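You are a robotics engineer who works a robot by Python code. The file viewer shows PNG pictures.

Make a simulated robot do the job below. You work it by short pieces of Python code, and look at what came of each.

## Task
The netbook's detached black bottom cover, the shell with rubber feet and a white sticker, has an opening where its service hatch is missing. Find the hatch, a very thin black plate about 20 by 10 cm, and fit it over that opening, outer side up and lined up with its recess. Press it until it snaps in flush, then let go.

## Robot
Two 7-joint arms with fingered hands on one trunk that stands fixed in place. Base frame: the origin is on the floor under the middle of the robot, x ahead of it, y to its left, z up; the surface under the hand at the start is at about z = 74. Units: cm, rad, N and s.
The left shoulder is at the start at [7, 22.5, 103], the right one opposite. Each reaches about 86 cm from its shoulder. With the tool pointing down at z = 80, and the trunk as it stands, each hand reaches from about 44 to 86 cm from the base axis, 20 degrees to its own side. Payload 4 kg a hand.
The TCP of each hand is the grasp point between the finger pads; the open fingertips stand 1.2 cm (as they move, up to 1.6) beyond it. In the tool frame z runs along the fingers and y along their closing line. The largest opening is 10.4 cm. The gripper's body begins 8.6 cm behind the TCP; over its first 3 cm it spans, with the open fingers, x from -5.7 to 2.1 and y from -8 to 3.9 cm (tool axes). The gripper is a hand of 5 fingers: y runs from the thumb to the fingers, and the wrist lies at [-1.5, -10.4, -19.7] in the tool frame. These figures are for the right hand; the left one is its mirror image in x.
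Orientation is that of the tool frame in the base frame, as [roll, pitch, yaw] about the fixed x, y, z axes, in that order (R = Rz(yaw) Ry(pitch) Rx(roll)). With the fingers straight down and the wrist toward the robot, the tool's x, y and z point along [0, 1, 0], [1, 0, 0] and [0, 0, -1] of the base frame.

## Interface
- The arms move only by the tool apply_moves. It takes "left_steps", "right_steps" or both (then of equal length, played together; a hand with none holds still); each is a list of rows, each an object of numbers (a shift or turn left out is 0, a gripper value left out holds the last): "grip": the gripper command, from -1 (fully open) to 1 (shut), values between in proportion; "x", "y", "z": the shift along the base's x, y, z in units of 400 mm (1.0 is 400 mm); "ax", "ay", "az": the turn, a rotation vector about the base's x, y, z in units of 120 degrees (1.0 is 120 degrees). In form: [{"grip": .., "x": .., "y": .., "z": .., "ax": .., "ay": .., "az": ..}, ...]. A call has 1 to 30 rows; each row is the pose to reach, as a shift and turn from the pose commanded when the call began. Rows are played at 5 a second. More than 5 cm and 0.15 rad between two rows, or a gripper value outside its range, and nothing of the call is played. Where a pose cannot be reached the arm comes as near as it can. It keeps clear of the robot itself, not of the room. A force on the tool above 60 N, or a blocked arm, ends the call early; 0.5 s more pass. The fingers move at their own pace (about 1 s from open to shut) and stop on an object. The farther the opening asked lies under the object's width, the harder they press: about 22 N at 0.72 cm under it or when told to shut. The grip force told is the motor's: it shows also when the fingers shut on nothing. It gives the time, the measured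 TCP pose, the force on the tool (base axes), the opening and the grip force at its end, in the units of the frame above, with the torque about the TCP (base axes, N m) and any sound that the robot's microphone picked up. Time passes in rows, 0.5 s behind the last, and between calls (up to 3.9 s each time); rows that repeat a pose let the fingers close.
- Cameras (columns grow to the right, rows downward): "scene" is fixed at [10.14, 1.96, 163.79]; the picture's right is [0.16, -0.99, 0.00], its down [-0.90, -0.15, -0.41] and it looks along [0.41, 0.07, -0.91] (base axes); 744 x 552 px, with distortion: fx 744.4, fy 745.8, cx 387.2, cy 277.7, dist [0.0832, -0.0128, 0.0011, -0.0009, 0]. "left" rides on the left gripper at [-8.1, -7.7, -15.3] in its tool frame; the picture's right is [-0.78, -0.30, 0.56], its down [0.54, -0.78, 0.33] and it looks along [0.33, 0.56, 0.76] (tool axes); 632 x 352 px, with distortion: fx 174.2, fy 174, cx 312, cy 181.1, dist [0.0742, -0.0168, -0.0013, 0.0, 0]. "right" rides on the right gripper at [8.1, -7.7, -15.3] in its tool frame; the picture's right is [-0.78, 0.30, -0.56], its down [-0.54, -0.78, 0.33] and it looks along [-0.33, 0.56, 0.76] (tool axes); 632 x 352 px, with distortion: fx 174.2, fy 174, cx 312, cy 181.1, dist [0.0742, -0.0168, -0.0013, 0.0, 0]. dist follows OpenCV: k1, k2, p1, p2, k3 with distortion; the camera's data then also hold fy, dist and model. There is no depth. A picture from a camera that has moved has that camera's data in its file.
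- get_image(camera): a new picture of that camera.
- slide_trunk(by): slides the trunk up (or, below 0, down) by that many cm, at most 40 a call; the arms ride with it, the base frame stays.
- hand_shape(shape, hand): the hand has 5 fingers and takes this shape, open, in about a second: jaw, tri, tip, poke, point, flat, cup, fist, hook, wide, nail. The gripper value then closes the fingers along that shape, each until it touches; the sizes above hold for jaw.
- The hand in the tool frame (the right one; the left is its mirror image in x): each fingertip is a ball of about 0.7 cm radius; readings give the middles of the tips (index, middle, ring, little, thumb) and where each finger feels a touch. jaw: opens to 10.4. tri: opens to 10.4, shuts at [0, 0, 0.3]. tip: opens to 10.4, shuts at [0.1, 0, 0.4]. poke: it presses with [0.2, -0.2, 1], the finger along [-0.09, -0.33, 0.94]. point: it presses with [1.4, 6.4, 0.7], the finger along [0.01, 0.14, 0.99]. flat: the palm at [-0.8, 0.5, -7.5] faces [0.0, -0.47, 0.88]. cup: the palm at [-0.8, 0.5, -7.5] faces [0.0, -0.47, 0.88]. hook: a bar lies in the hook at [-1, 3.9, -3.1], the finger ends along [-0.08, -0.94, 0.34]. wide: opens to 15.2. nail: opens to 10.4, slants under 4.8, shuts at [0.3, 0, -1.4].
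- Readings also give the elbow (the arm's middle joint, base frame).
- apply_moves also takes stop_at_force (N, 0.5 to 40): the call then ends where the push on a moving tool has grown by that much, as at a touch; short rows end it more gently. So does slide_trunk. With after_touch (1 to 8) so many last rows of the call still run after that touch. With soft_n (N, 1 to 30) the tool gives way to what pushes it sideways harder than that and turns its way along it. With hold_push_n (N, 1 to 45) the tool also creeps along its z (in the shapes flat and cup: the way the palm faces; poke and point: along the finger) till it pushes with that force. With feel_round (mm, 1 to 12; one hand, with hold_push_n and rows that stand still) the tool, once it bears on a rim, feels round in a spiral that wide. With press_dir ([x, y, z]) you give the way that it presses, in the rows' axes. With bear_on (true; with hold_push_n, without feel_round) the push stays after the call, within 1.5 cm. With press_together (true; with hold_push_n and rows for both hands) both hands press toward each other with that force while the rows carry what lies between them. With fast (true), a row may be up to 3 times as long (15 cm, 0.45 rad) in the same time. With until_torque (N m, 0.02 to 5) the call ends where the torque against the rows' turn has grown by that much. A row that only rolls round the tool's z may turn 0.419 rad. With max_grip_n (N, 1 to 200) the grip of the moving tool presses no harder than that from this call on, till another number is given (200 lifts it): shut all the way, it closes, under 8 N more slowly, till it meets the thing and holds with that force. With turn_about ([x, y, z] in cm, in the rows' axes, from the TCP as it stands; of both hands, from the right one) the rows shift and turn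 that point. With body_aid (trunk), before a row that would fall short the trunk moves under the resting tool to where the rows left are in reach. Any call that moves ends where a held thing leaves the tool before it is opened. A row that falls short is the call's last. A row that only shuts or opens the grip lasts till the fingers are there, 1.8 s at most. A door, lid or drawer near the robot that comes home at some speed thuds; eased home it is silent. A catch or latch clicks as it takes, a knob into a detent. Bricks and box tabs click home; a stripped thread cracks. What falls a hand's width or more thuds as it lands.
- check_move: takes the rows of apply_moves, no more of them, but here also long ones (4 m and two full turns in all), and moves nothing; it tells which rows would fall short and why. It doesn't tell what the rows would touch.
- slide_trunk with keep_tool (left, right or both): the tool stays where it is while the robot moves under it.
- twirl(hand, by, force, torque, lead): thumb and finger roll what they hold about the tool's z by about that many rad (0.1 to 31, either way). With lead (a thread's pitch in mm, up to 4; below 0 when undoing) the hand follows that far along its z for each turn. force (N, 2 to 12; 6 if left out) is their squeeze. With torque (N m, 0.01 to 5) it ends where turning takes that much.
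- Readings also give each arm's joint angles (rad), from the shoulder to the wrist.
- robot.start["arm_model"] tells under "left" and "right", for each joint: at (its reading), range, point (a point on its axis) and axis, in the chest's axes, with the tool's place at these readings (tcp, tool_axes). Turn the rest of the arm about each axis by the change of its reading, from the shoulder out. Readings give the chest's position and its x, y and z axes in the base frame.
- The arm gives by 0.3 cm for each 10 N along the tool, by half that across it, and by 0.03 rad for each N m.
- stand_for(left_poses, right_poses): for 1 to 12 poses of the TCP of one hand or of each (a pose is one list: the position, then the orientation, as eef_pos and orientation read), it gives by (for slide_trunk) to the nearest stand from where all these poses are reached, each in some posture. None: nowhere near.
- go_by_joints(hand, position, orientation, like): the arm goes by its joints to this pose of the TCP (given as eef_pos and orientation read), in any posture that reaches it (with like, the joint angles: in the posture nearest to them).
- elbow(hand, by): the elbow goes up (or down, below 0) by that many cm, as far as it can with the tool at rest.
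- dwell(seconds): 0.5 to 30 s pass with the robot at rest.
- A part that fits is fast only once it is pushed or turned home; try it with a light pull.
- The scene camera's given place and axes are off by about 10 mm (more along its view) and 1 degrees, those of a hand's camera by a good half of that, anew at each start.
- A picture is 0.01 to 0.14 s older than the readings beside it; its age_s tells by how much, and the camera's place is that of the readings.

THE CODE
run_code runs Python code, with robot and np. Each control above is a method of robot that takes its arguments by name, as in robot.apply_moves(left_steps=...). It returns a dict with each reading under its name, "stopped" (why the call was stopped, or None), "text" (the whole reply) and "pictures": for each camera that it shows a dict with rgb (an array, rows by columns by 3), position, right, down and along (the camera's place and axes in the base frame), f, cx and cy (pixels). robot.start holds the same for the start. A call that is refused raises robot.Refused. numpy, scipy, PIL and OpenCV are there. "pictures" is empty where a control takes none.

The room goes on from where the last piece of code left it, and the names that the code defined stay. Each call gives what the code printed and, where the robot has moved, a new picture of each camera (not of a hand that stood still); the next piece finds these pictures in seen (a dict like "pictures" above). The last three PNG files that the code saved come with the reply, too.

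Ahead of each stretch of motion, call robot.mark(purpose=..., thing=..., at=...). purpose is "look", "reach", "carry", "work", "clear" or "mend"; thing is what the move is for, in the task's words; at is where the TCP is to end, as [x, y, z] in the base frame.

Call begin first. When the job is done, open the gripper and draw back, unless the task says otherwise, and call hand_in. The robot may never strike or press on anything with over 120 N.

Request:
begin()

```text
The code runs in /workdir/runs/start0.
time: 0.0
left_eef_pos: [51.74, 32.45, 100.52]
left_orientation: [-3.141, 0.001, 1.571]
left_ft_force: [0.2, 0.1, 0.0]
left_moment: [0.03, -0.03, -0.01]
left_finger_gap: 10.36
left_finger_force: 0.1
left_shape: jaw
left_fingertips: [[-0.61, 5.76, 0.28], [1.11, 5.83, 0.4], [2.83, 6.04, 0.02], [4.33, 5.68, -1.93], [-0.08, -6.02, 0.12]]
left_joint angles: [1.134, 0.84, -0.319, 1.916, 1.019, -2.009, 0.52]
left_elbow: [28.0, 46.75, 95.34]
right_eef_pos: [59.95, -11.66, 97.64]
right_orientation: [3.142, 0.0, 1.571]
right_ft_force: [-0.8, 0.0, 0.3]
right_moment: [0.01, -0.03, 0.0]
right_finger_gap: 10.35
right_finger_force: 0.1
right_shape: jaw
right_fingertips: [[0.63, 5.8, 0.25], [-1.12, 5.87, 0.47], [-2.84, 5.94, -0.04], [-4.32, 5.69, -1.88], [-0.02, -5.93, 0.16]]
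right_joint angles: [1.36, 0.407, -0.803, 1.679, 0.798, -1.888, 0.827]
right_elbow: [37.3, -34.29, 98.04]
trunk travel left (down, up): [-52.5, 41.5]
chest position: [-0.0, 0.05, 103.0]
chest axes: [[1.0, -0.0002, -0.0002], [0.0002, 1.0, -0.0001], [0.0002, 0.0001, 1.0]]
at 0 s; pictures: scene, right, left
```

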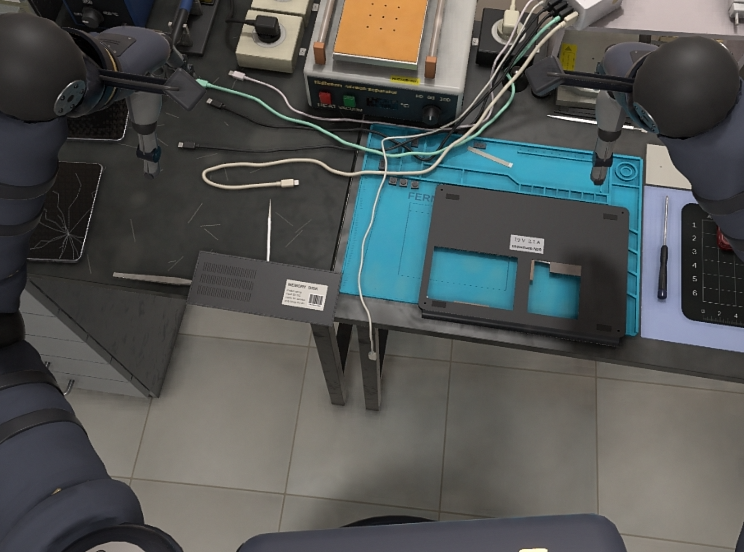

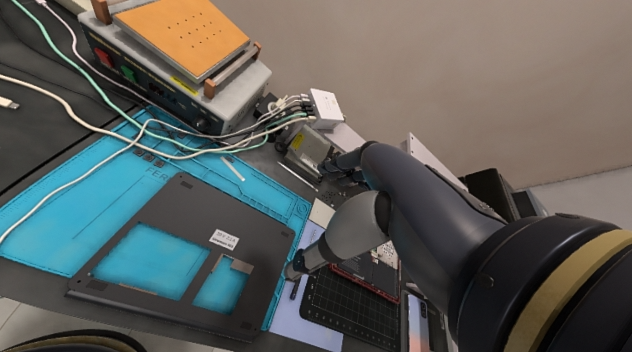

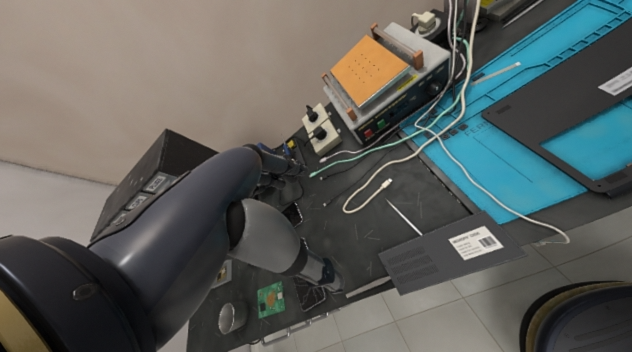

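```python
import cv2, json
from PIL import Image
S=robot.start
print(S.keys())
for k,v in S['pictures'].items():
    print(k,{a:(b if a!='rgb' else b.shape) for a,b in v.items()})
print(S['arm_model'])
P0=S['pictures']
def crop(pic,x0,y0,x1,y1,s,name,gamma=1.0):
    im=pic['rgb'][y0:y1,x0:x1]
    im=cv2.resize(im,None,fx=s,fy=s,interpolation=cv2.INTER_CUBIC)
    if gamma!=1: im=(255*(im/255.)**gamma).astype(np.uint8)
    Image.fromarray(im).save(name)
crop(P0['scene'],160,220,370,350,6,'a.png',0.7)
crop(P0['scene'],400,165,660,365,5,'b.png',0.7)
crop(P0['right'],50,160,320,352,5,'c.png',0.7)
```

```text
dict_keys(['stopped', 'text', 'time', 'left_eef_pos', 'left_orientation', 'left_ft_force', 'left_moment', 'left_finger_gap', 'left_finger_force', 'left_shape', 'left_fingertips', 'left_joint angles', 'left_elbow', 'right_eef_pos', 'right_orientation', 'right_ft_force', 'right_moment', 'right_finger_gap', 'right_finger_force', 'right_shape', 'right_fingertips', 'right_joint angles', 'right_elbow', 'trunk travel left (down, up)', 'chest position', 'chest axes', 'pictures', 'arm_model'])
scene {'position': array([ 10.14,   1.96, 163.79]), 'right': array([ 0.1629, -0.9866,  0.    ]), 'down': array([-0.8988, -0.1484, -0.4125]), 'along': array([ 0.407 ,  0.0672, -0.9109]), 'f': 744.4, 'cx': 387.2, 'cy': 277.7, 'fy': 745.8, 'dist': array([ 0.0832, -0.0128,  0.0011, -0.0009,  0.    ]), 'model': 'radial', 'age_s': 0.052, 'rgb': (552, 744, 3)}
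right {'position': array([ 52.26,  -3.67, 112.95]), 'right': array([ 0.2955, -0.7767,  0.5562]), 'down': array([-0.7767, -0.5343, -0.3335]), 'along': array([ 0.5563, -0.3335, -0.7612]), 'f': 174.2, 'cx': 312.0, 'cy': 181.1, 'fy': 174.0, 'dist': array([ 0.0742, -0.0168, -0.0013,  0.    ,  0.    ]), 'model': 'radial', 'age_s': 0.033, 'rgb': (352, 632, 3)}
left {'position': array([ 44.09,  24.37, 115.6 ]), 'right': array([-0.2968, -0.7746, -0.5586]), 'down': array([-0.7765,  0.5362, -0.3309]), 'along': array([ 0.5559,  0.3355, -0.7605]), 'f': 174.2, 'cx': 312.0, 'cy': 181.1, 'fy': 174.0, 'dist': array([ 0.0742, -0.0168, -0.0013,  0.    ,  0.    ]), 'model': 'radial', 'age_s': 0.039, 'rgb': (352, 632, 3)}
{'left': {'at': [1.13359, 0.83933, -0.31957, 1.91724, 1.01997, -2.00922, 0.52028], 'range': [[-1.15192, 2.96706], [-0.40143, 2.56563], [-2.56563, 2.56563], [0.03491, 2.51327], [-2.86234, 2.86234], [-2.00713, 2.00713], [-3.00197, 3.00197]], 'point': [[6.98, 15.49, 0.01], [6.98, 22.49, 0.01], [12.97, 29.86, -2.79], [28.18, 46.63, -7.79], [33.42, 43.42, 0.25], [41.26, 33.93, 17.36], [44.57, 33.93, 12.97]], 'axis': [[0.0, -1.0, -0.0001], [0.4232, -0.0001, 0.906], [-0.6052, -0.7442, 0.2826], [0.5072, -0.634, -0.5837], [-0.3717, 0.4502, -0.8119], [-0.3972, -0.8676, -0.2992], [-0.6019, 0.0001, 0.7986]], 'slides': [False, False, False, False, False, False, False], 'tcp': [51.7, 32.43, -2.36], 'tool_axes': [[0.0003, 1.0, 0.0], [1.0, -0.0003, 0.0001], [0.0001, 0.0, -1.0]]}, 'right': {'at': [1.35979, 0.40736, -0.80303, 1.67831, 0.79692, -1.88845, 0.82694], 'range': [[-1.15192, 2.96706], [-0.40143, 2.56563], [-2.56563, 2.56563], [0.03491, 2.51327], [-2.86234, 2.86234], [-2.00713, 2.00713], [-3.00197, 3.00197]], 'point': [[6.98, -15.51, 0.01], [6.98, -22.51, 0.01], [15.87, -26.43, -1.9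], [37.46, -34.26, -5.1], [42.56, -27.97, 0.97], [49.42, -13.23, 14.39], [52.73, -13.23, 10.0]], 'axis': [[0.0, -1.0, -0.0001], [-0.2092, 0.0001, -0.9779], [0.8978, -0.3962, -0.1922], [-0.1185, -0.6378, 0.7611], [0.3253, 0.6992, 0.6366], [0.5881, -0.6768, 0.4428], [0.6018, 0.0003, -0.7987]], 'slides': [False, False, False, False, False, False, False], 'tcp': [59.86, -11.73, -5.34], 'tool_axes': [[-0.0006, 1.0, 0.0], [1.0, 0.0006, 0.0], [0.0, 0.0, -1.0]]}}
at 0 s; pictures: a.png, b.png, c.png
```

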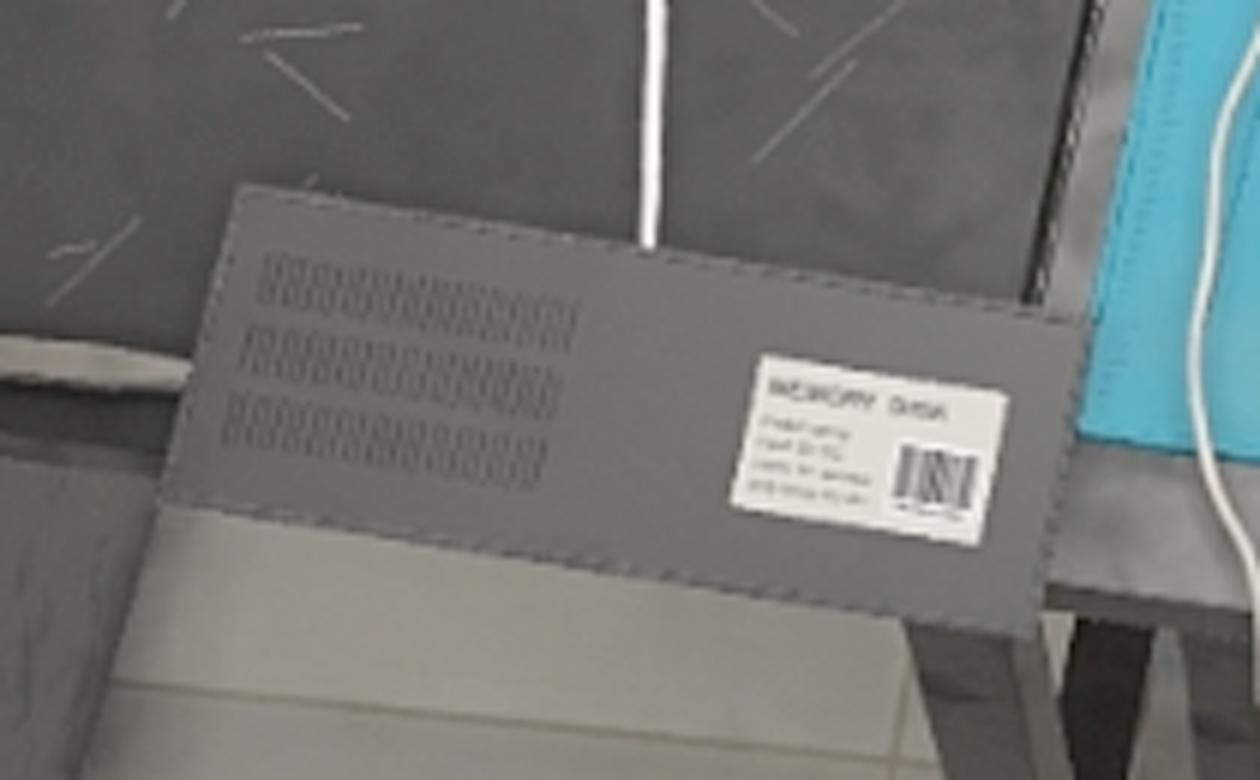

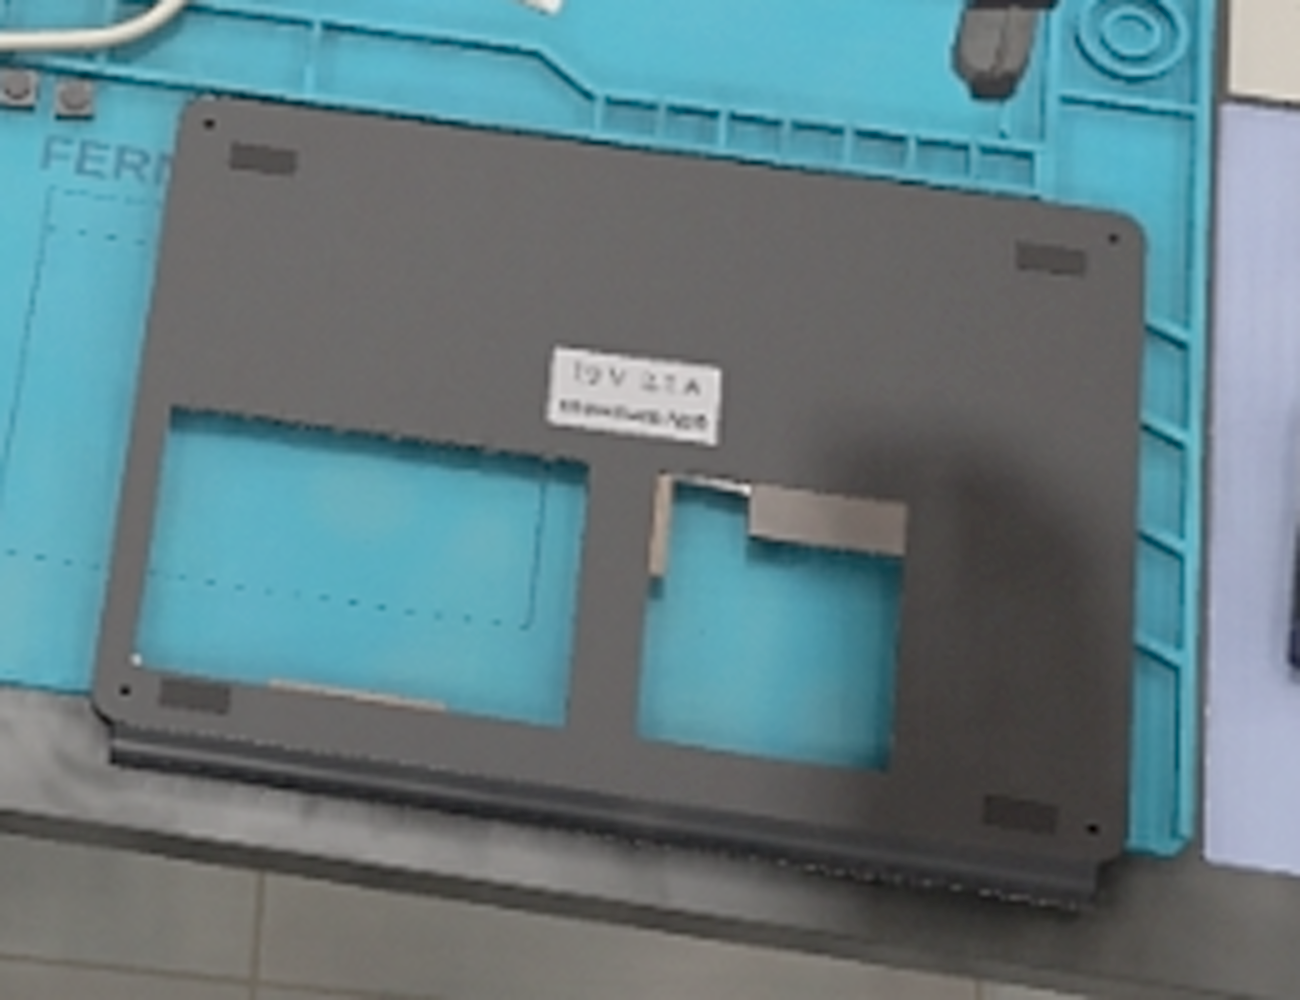

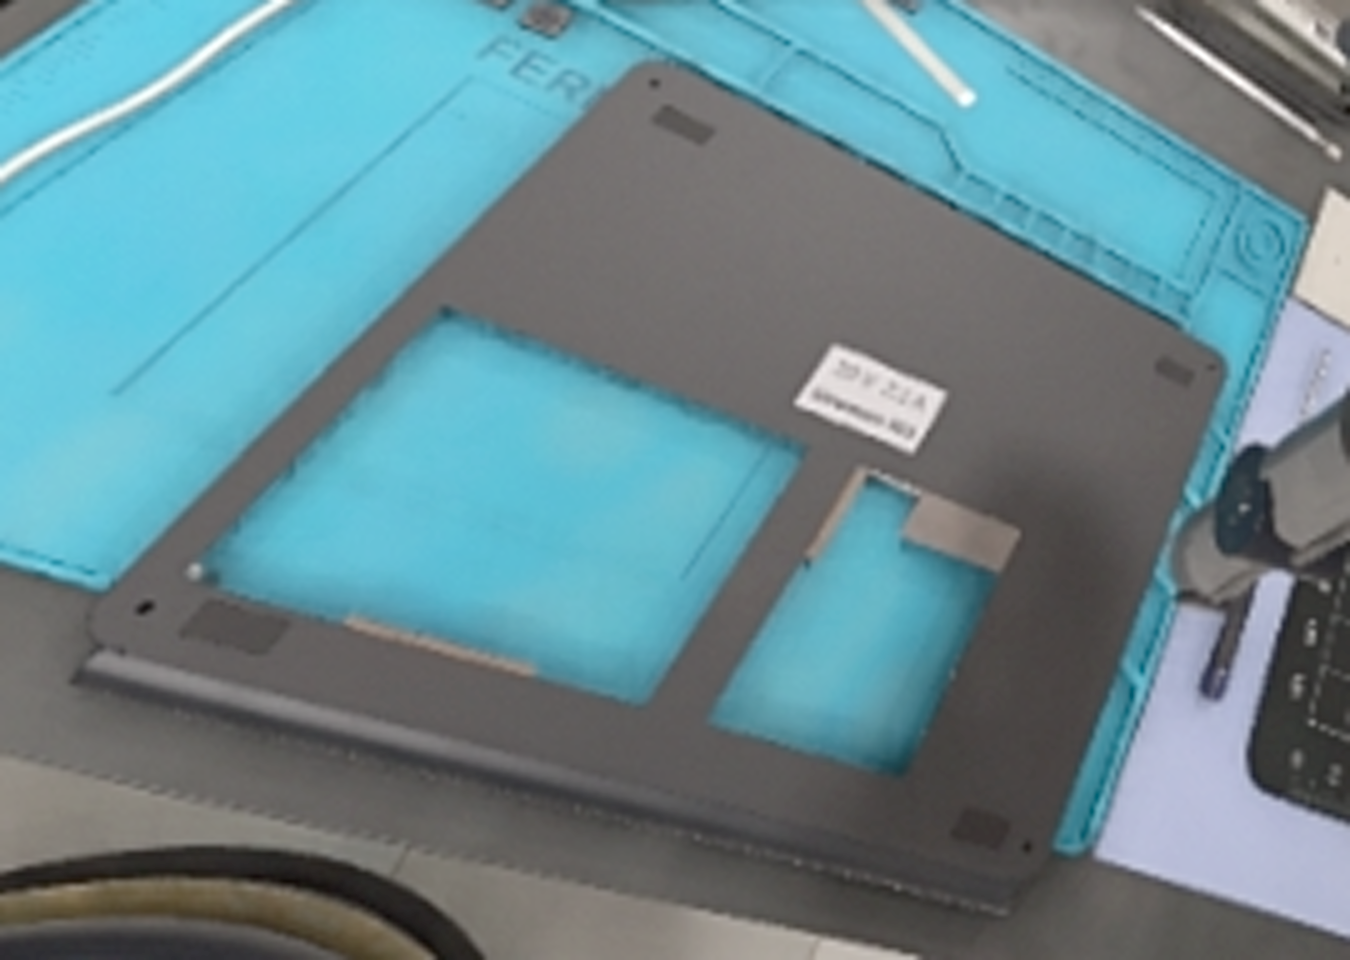

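```python
def K(p): return np.array([[p['f'],0,p['cx']],[0,p['fy'],p['cy']],[0,0,1.]])
def Rc(p): return np.array([p['right'],p['down'],p['along']])
def ray(p,uv):
    u=cv2.undistortPoints(np.array(uv,float).reshape(-1,1,2),K(p),p['dist']).reshape(-1,2)
    d=np.c_[u,np.ones(len(u))]@Rc(p)
    return d/np.linalg.norm(d,axis=1)[:,None]
def onz(p,uv,z):
    d=ray(p,uv); return p['position']+d*((z-p['position'][2])/d[:,2])[:,None]
def proj(p,X):
    X=np.array(X,float).reshape(-1,3)
    c=(X-p['position'])@Rc(p).T
    return cv2.projectPoints(c,np.zeros(3),np.zeros(3),K(p),p['dist'])[0].reshape(-1,2)
def tri(obs):
    A=np.zeros((3,3));b=np.zeros(3)
    for p,uv in obs:
        d=ray(p,[uv])[0];M=np.eye(3)-np.outer(d,d);A+=M;b+=M@p['position']
    X=np.linalg.solve(A,b)
    return X,[np.round(proj(p,X)[0]-uv,1) for p,uv in obs]
ims=[robot.get_image(camera='scene') for i in range(4)]
print(ims[0].keys())
a=[i['pictures']['scene']['rgb'].astype(float) for i in ims]
print(np.abs(a[0]-a[1]).mean(), np.abs(a[0]-P0['scene']['rgb']).mean())
def enh(rgb,x0,y0,x1,y1,s,name,lo,hi):
    g=rgb[y0:y1,x0:x1].astype(np.float32).mean(2)
    g=cv2.resize(g,None,fx=s,fy=s,interpolation=cv2.INTER_CUBIC)
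    Image.fromarray(np.clip((g-lo)/(hi-lo)*255,0,255).astype(np.uint8)).save(name)
m=np.mean(a,0)
enh(m,400,165,660,365,5,'a.png',40,90)
enh(P0['right']['rgb'],50,160,320,352,5,'b.png',40,90)
crop(P0['left'],330,60,632,330,4,'c.png',0.7)
```

```text
dict_keys(['stopped', 'text', 'taken', 'pictures'])
0.7989568723702665 0.799866727702457
at 0 s; pictures: a.png, b.png, c.png
```

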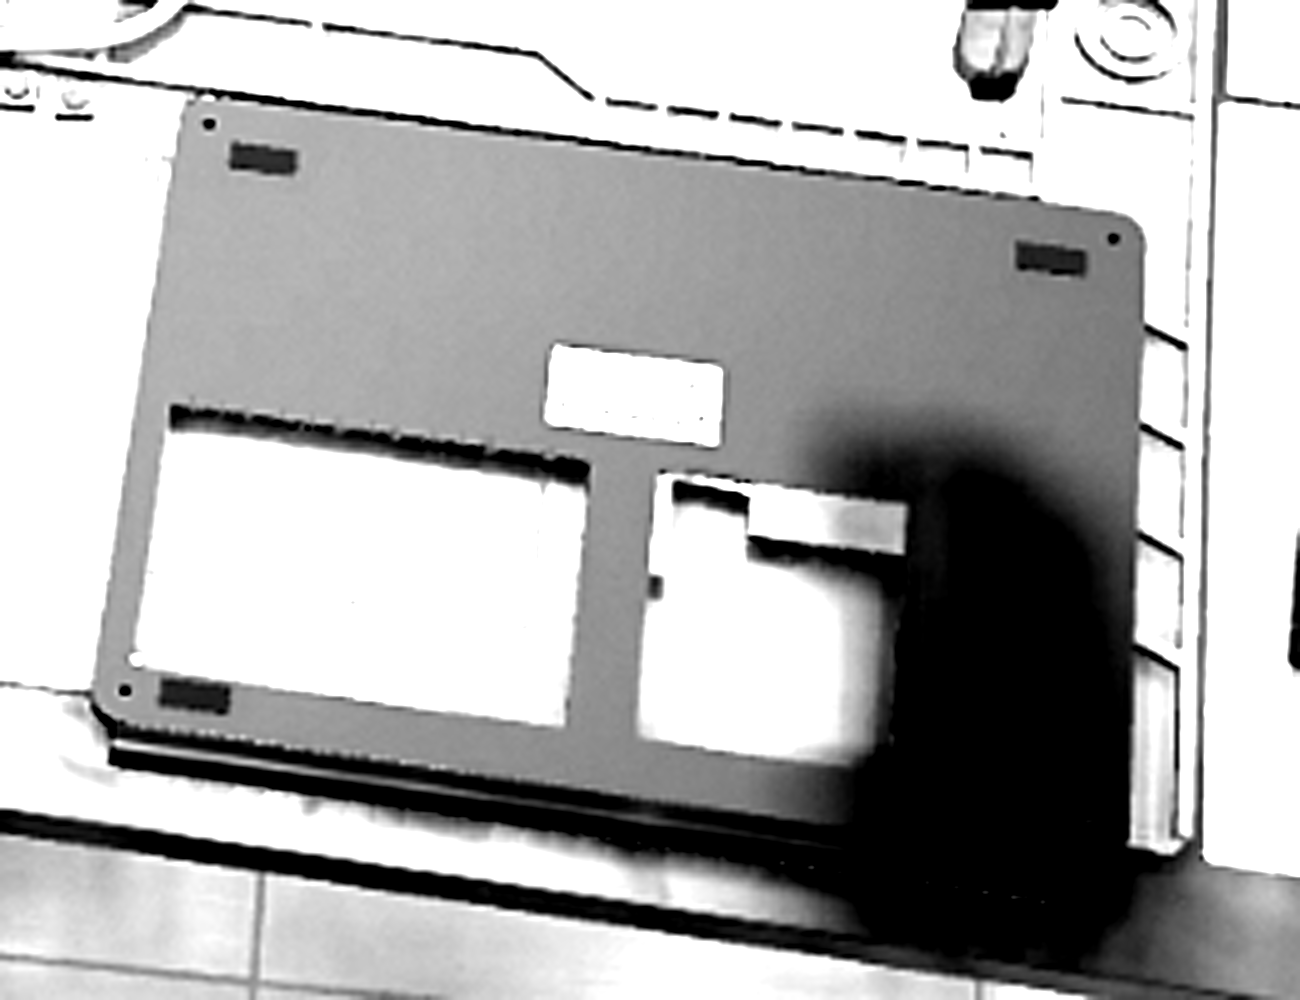

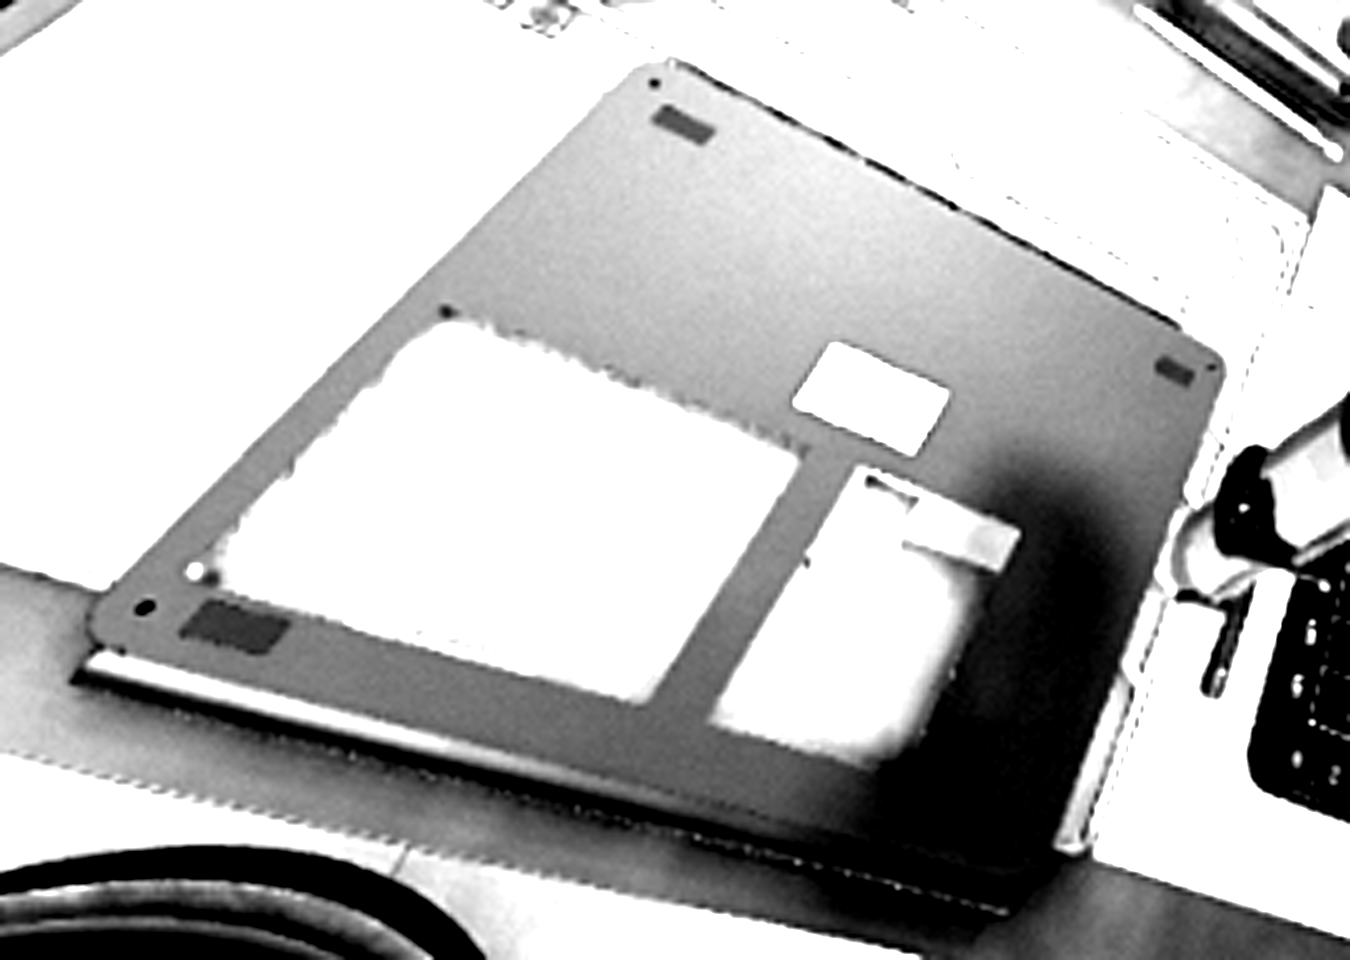

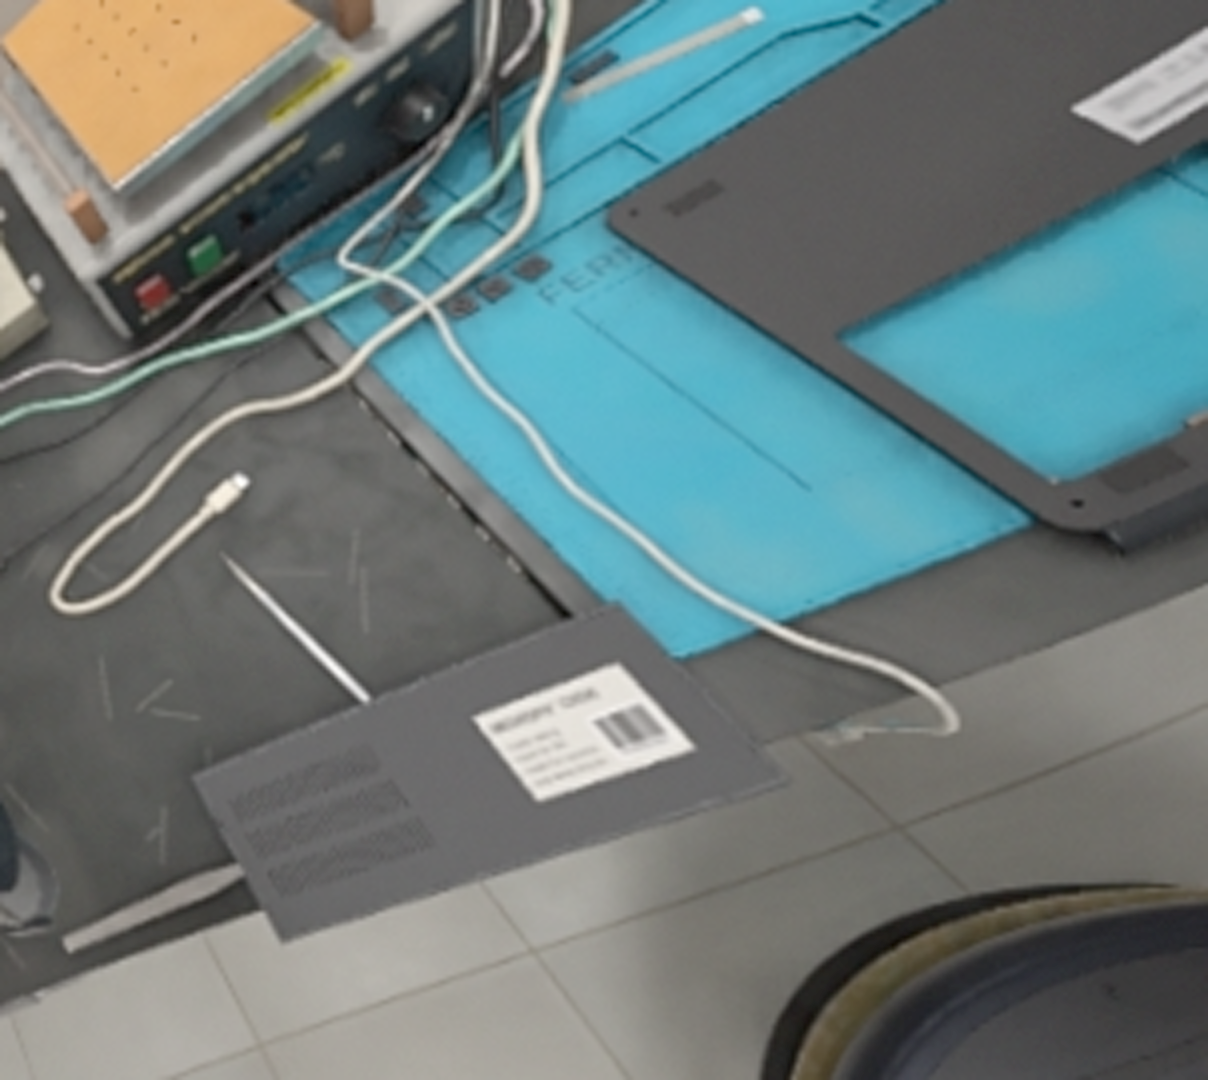

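```python
np.set_printoptions(precision=2,suppress=True,linewidth=150)
def uc(x0,y0,s): return lambda u,v: np.array([x0+(u+.5)/s-.5,y0+(v+.5)/s-.5])
sh=uc(160,220,6); lf=uc(330,60,4); sc=uc(400,165,5); rc=uc(50,160,5)
ps,pl,pr=P0['scene'],P0['left'],P0['right']
F={
'hFL':dict(scene=sh(240,185),left=lf(193,775)),
'hFR':dict(scene=sh(1092,315),left=lf(617,601)),
'hNR':dict(scene=sh(1033,640),left=lf(792,780)),
'hNL':dict(scene=sh(158,503),left=lf(283,942)),
'lFL':dict(scene=sh(762,354),left=lf(473,717)),
'lFR':dict(scene=sh(1008,392),left=lf(619,663)),
'lNR':dict(scene=sh(978,546),left=lf(695,748)),
'lNL':dict(scene=sh(729,506),left=lf(540,801)),
'sFL':dict(scene=sc(209,124),right=rc(655,83),left=lf(633,212)),
'sFR':dict(scene=sc(1113,238),right=rc(1211,367)),
'sNL':dict(scene=sc(125,691),right=rc(145,607),left=lf(1076,503)),
'sNR':dict(scene=sc(1092,828),right=rc(1027,846)),
'kFL':dict(scene=sc(555,347),right=rc(835,345),left=lf(1073,108)),
'kFR':dict(scene=sc(721,367),right=rc(947,391)),
'kNR':dict(scene=sc(717,444),right=rc(912,453)),
'kNL':dict(scene=sc(547,422),right=rc(795,403),left=lf(1137,142)),
'w1FL':dict(scene=sc(171,406),right=rc(444,307),left=lf(835,332)),
'w1FR':dict(scene=sc(589,463),right=rc(810,446)),
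'w1NR':dict(scene=sc(565,726),right=rc(646,704)),
'w2FL':dict(scene=sc(659,473),right=rc(860,466)),
'w2FR':dict(scene=sc(908,503),right=rc(1021,533)),
'w2NR':dict(scene=sc(888,771),right=rc(906,777)),
'w2NL':dict(scene=sc(638,737),right=rc(710,720)),
'dot':dict(scene=sc(137,659),right=rc(195,571),left=lf(1055,481)),
}
for k,o in F.items():
    X,r=tri([(P0[c],uv) for c,uv in o.items()]); print(k,X,r)
```

```text
hFL [48.75 33.37 76.88] [array([-3.1,  0.2]), array([ 1.4, -1.4])]
hFR [49.13 14.81 75.25] [array([-2.8,  2.4]), array([ 0.5, -2.9])]
hNR [41.86 14.76 74.51] [array([-3. ,  1.9]), array([ 1., -3.])]
hNL [41.66 33.43 75.93] [array([-3.2, -0. ]), array([ 1.7, -1.4])]
lFL [47.04 21.71 75.49] [array([-3.2,  1.7]), array([ 1. , -2.5])]
lFR [47.06 16.29 75.25] [array([-3. ,  2.2]), array([ 0.7, -2.9])]
lNR [43.65 16.32 74.78] [array([-3.2,  2. ]), array([ 1., -3.])]
lNL [43.56 21.68 75.31] [array([-3.3,  1.4]), array([ 1.3, -2.6])]
sFL [63.54  3.79 75.91] [array([-3.8,  0.3]), array([1.5, 2.6]), array([-0.7, -2.1])]
sFR [ 64.87 -21.12  73.95] [array([-3.3,  1.8]), array([ 2. , -0.3])]
sNL [46.69  3.76 75.66] [array([-4.7,  0.2]), array([1.6, 4.9]), array([-2.8, -3.7])]
sNR [ 47.12 -20.75  75.1 ] [array([-4.8,  1.1]), array([ 3.5, -0.1])]
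kFL [58.1  -6.15 75.99] [array([-4.2,  0.8]), array([1.8, 2.8]), array([-2.6, -2.3])]
kFR [ 58.67 -10.58  75.4 ] [array([-4.4, -0.1]), array([2.9, 1. ])]
kNR [ 56.29 -10.59  75.54] [array([-4.7, -0.2]), array([3.2, 1.1])]
kNL [55.95 -6.15 75.85] [array([-4.4,  0.6]), array([2. , 3.1]), array([-2.9, -2.3])]
w1FL [54.84  3.61 75.95] [array([-3.8,  0.1]), array([1.4, 3.4]), array([-1.7, -2.6])]
w1FR [55.24 -7.37 75.64] [array([-4.3, -0.7]), array([3.1, 1.4])]
w1NR [47.77 -7.45 75.52] [array([-4.5, -0.8]), array([3.9, 1.4])]
w2FL [55.29 -9.21 75.45] [array([-4.4, -0.4]), array([3.1, 1.2])]
w2FR [ 55.38 -15.7   75.3 ] [array([-4.5,  0.7]), array([3. , 0.3])]
w2NR [ 47.86 -15.67  75.22] [array([-4.4,  0.4]), array([3.4, 0.3])]
w2NL [47.81 -9.31 75.34] [array([-4.7, -0.5]), array([3.9, 1.2])]
dot [47.58  3.55 75.64] [array([-4.5,  0.6]), array([1.1, 4.8]), array([-3.1, -4.1])]
at 0 s; pictures: none, as the robot has not moved
```

```python
def rect(p,x0,x1,y0,y1,z,s,rgb=None,gamma=0.7):
    # image: up = +x, right = -y
    xs=np.arange(x1,x0,-1/s); ys=np.arange(y1,y0,-1/s)
    Y,X=np.meshgrid(ys,xs)
    uv=proj(p,np.c_[X.ravel(),Y.ravel(),np.full(X.size,z)]).reshape(X.shape+(2,)).astype(np.float32)
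    im=cv2.remap((p['rgb'] if rgb is None else rgb).astype(np.float32),uv[...,0],uv[...,1],cv2.INTER_CUBIC)
    return (255*(np.clip(im,0,255)/255.)**gamma).astype(np.uint8)
for k in ['hFL','hFR','hNR','hNL']: print(k,onz(ps,[F[k]['scene']],74.4))
for k in F:
    if k[0] in 'swk': print(k,onz(ps,[F[k]['scene']],75.3))
Image.fromarray(rect(ps,35,72,-25,48,74.5,20,m)).save('a.png')
crop(ps,60,20,260,200,6,'b.png',0.6)
crop(ps,520,20,720,200,6,'c.png',0.6)
```

```text
hFL [[49.95 33.87 74.4 ]]
hFR [[49.9  14.64 74.4 ]]
hNR [[42.21 14.44 74.4 ]]
hNL [[42.28 33.57 74.4 ]]
sFL [[64.04  3.29 75.3 ]]
sFR [[ 64.4 -21.2  75.3]]
sNL [[46.97  3.17 75.3 ]]
sNR [[ 47.29 -21.28  75.3 ]]
kFL [[58.69 -6.76 75.3 ]]
kFR [[ 58.8  -11.16  75.3 ]]
kNR [[ 56.5  -11.24  75.3 ]]
kNL [[56.42 -6.76 75.3 ]]
w1FL [[55.28  3.13 75.3 ]]
w1FR [[55.4  -7.97 75.3 ]]
w1NR [[47.86 -8.05 75.3 ]]
w2FL [[55.41 -9.81 75.3 ]]
w2FR [[ 55.59 -16.27  75.3 ]]
w2NR [[ 47.98 -16.19  75.3 ]]
w2NL [[47.86 -9.9  75.3 ]]
at 0 s; pictures: a.png, b.png, c.png
```

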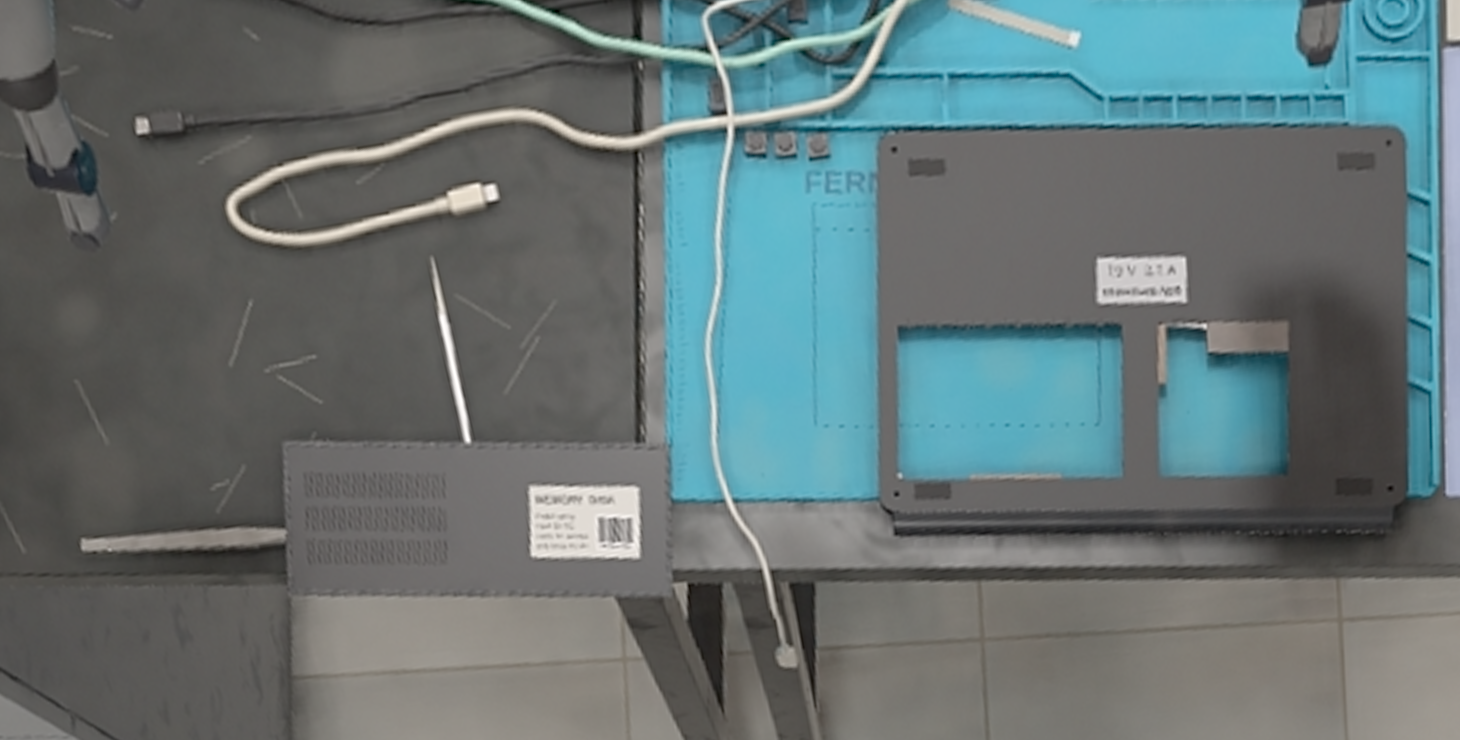

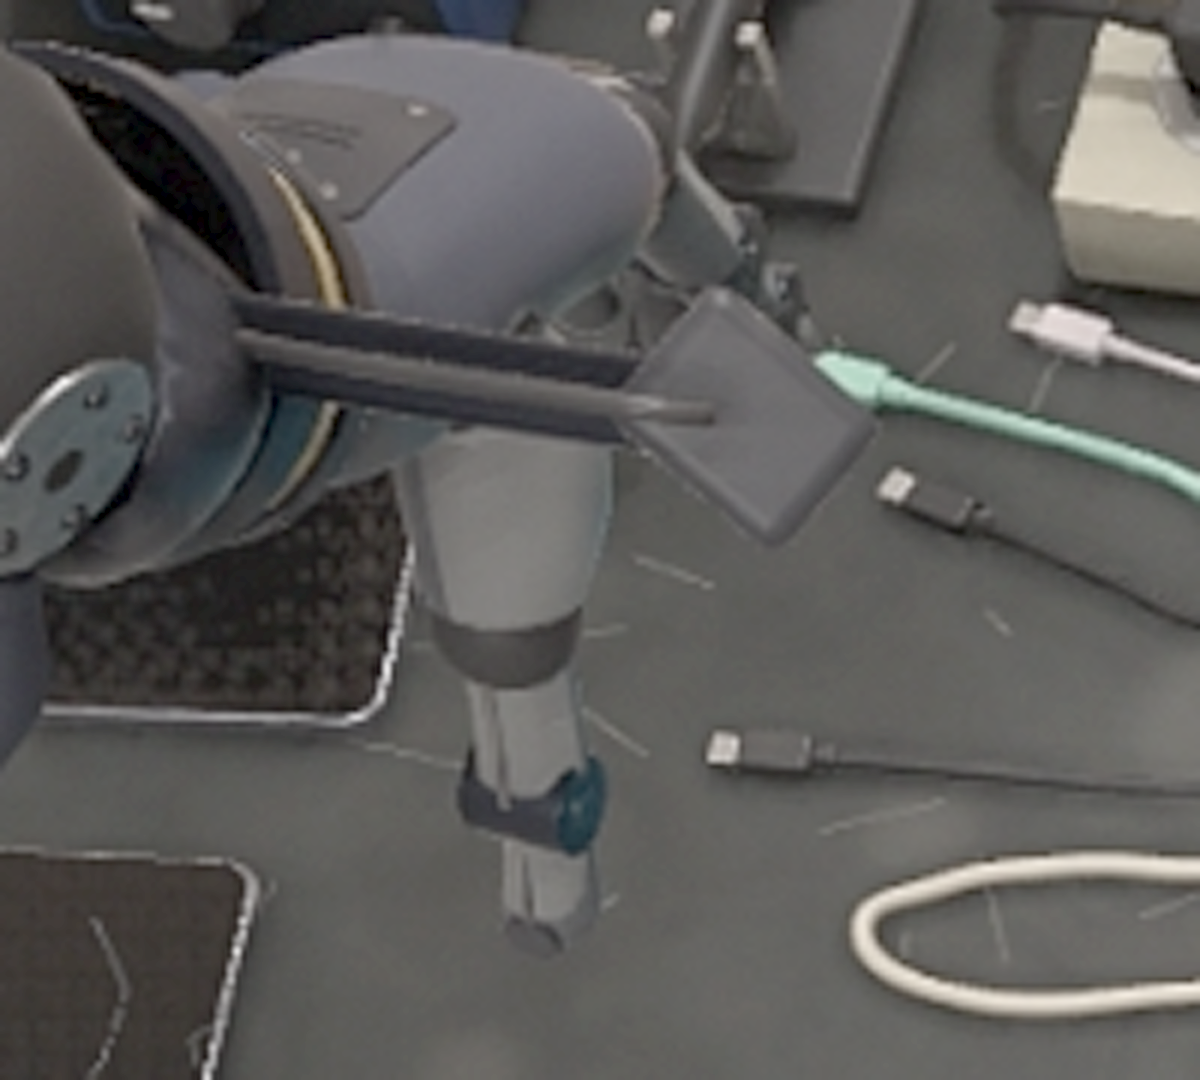

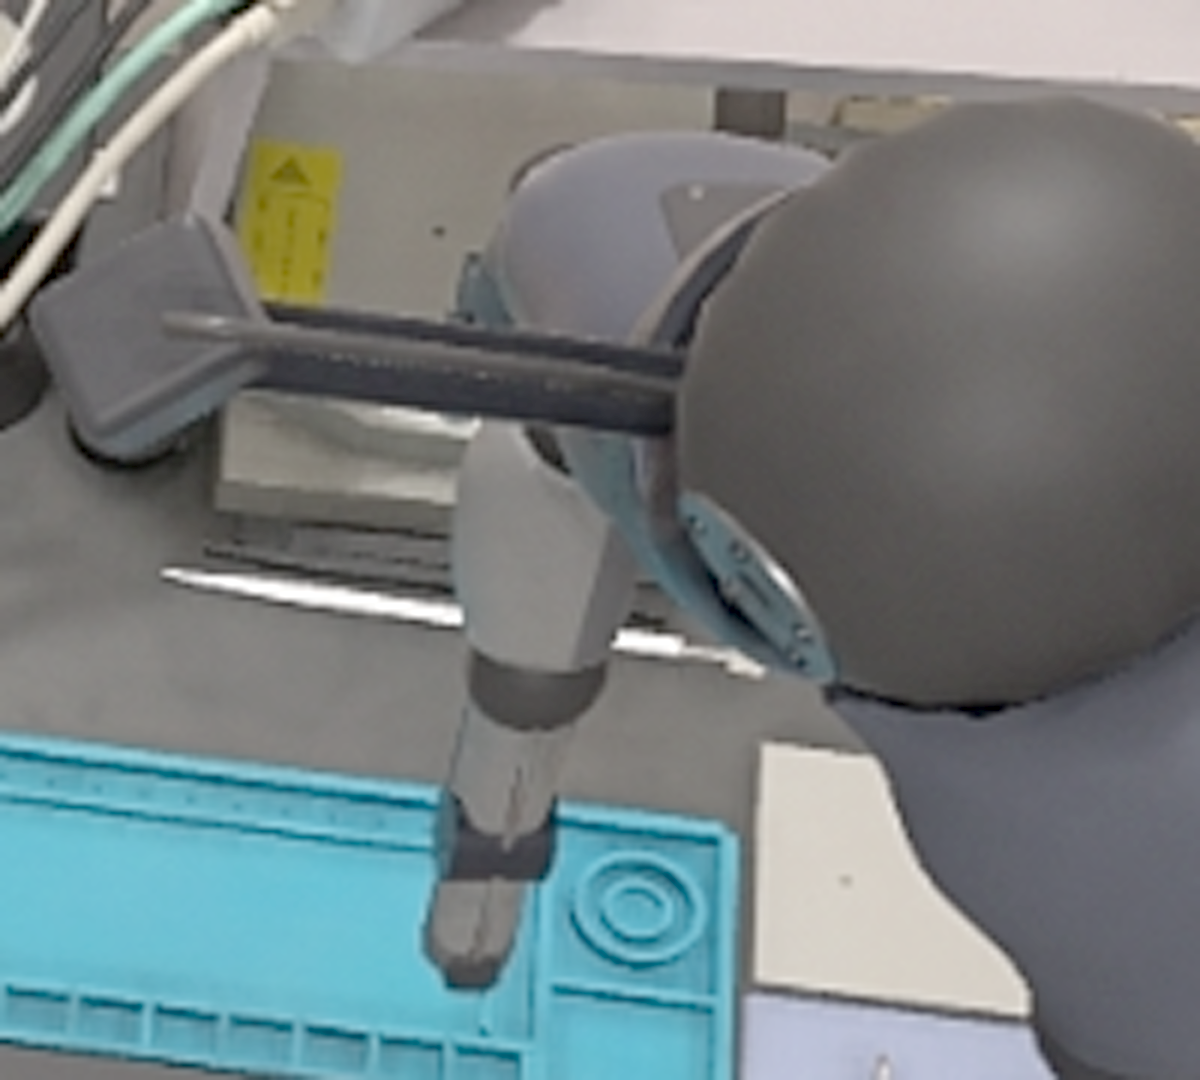

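```python
def avg(cam,n=6):
    L=[robot.get_image(camera=cam)['pictures'][cam] for i in range(n)]
    p=dict(L[-1]); p['rgb']=np.mean([l['rgb'].astype(np.float32) for l in L],0); return p
A0={c:avg(c) for c in ['scene','left','right']}
def crop(pic,x0,y0,x1,y1,s,name,gamma=0.7):
    im=pic['rgb'][y0:y1,x0:x1].astype(np.float32)
    im=np.clip(cv2.resize(im,None,fx=s,fy=s,interpolation=cv2.INTER_CUBIC),0,255)
    Image.fromarray((255*(im/255.)**gamma).astype(np.uint8)).save(name)
crop(A0['left'],290,180,540,320,6,'a.png',0.6)
im=np.vstack([rect(A0[c],40,76,-25,48,74.3,18) for c in ['left','right']])
Image.fromarray(im).save('b.png')
crop(A0['scene'],100,180,300,330,7,'c.png',0.6)
```

```text
at 0 s; pictures: a.png, b.png, c.png
```

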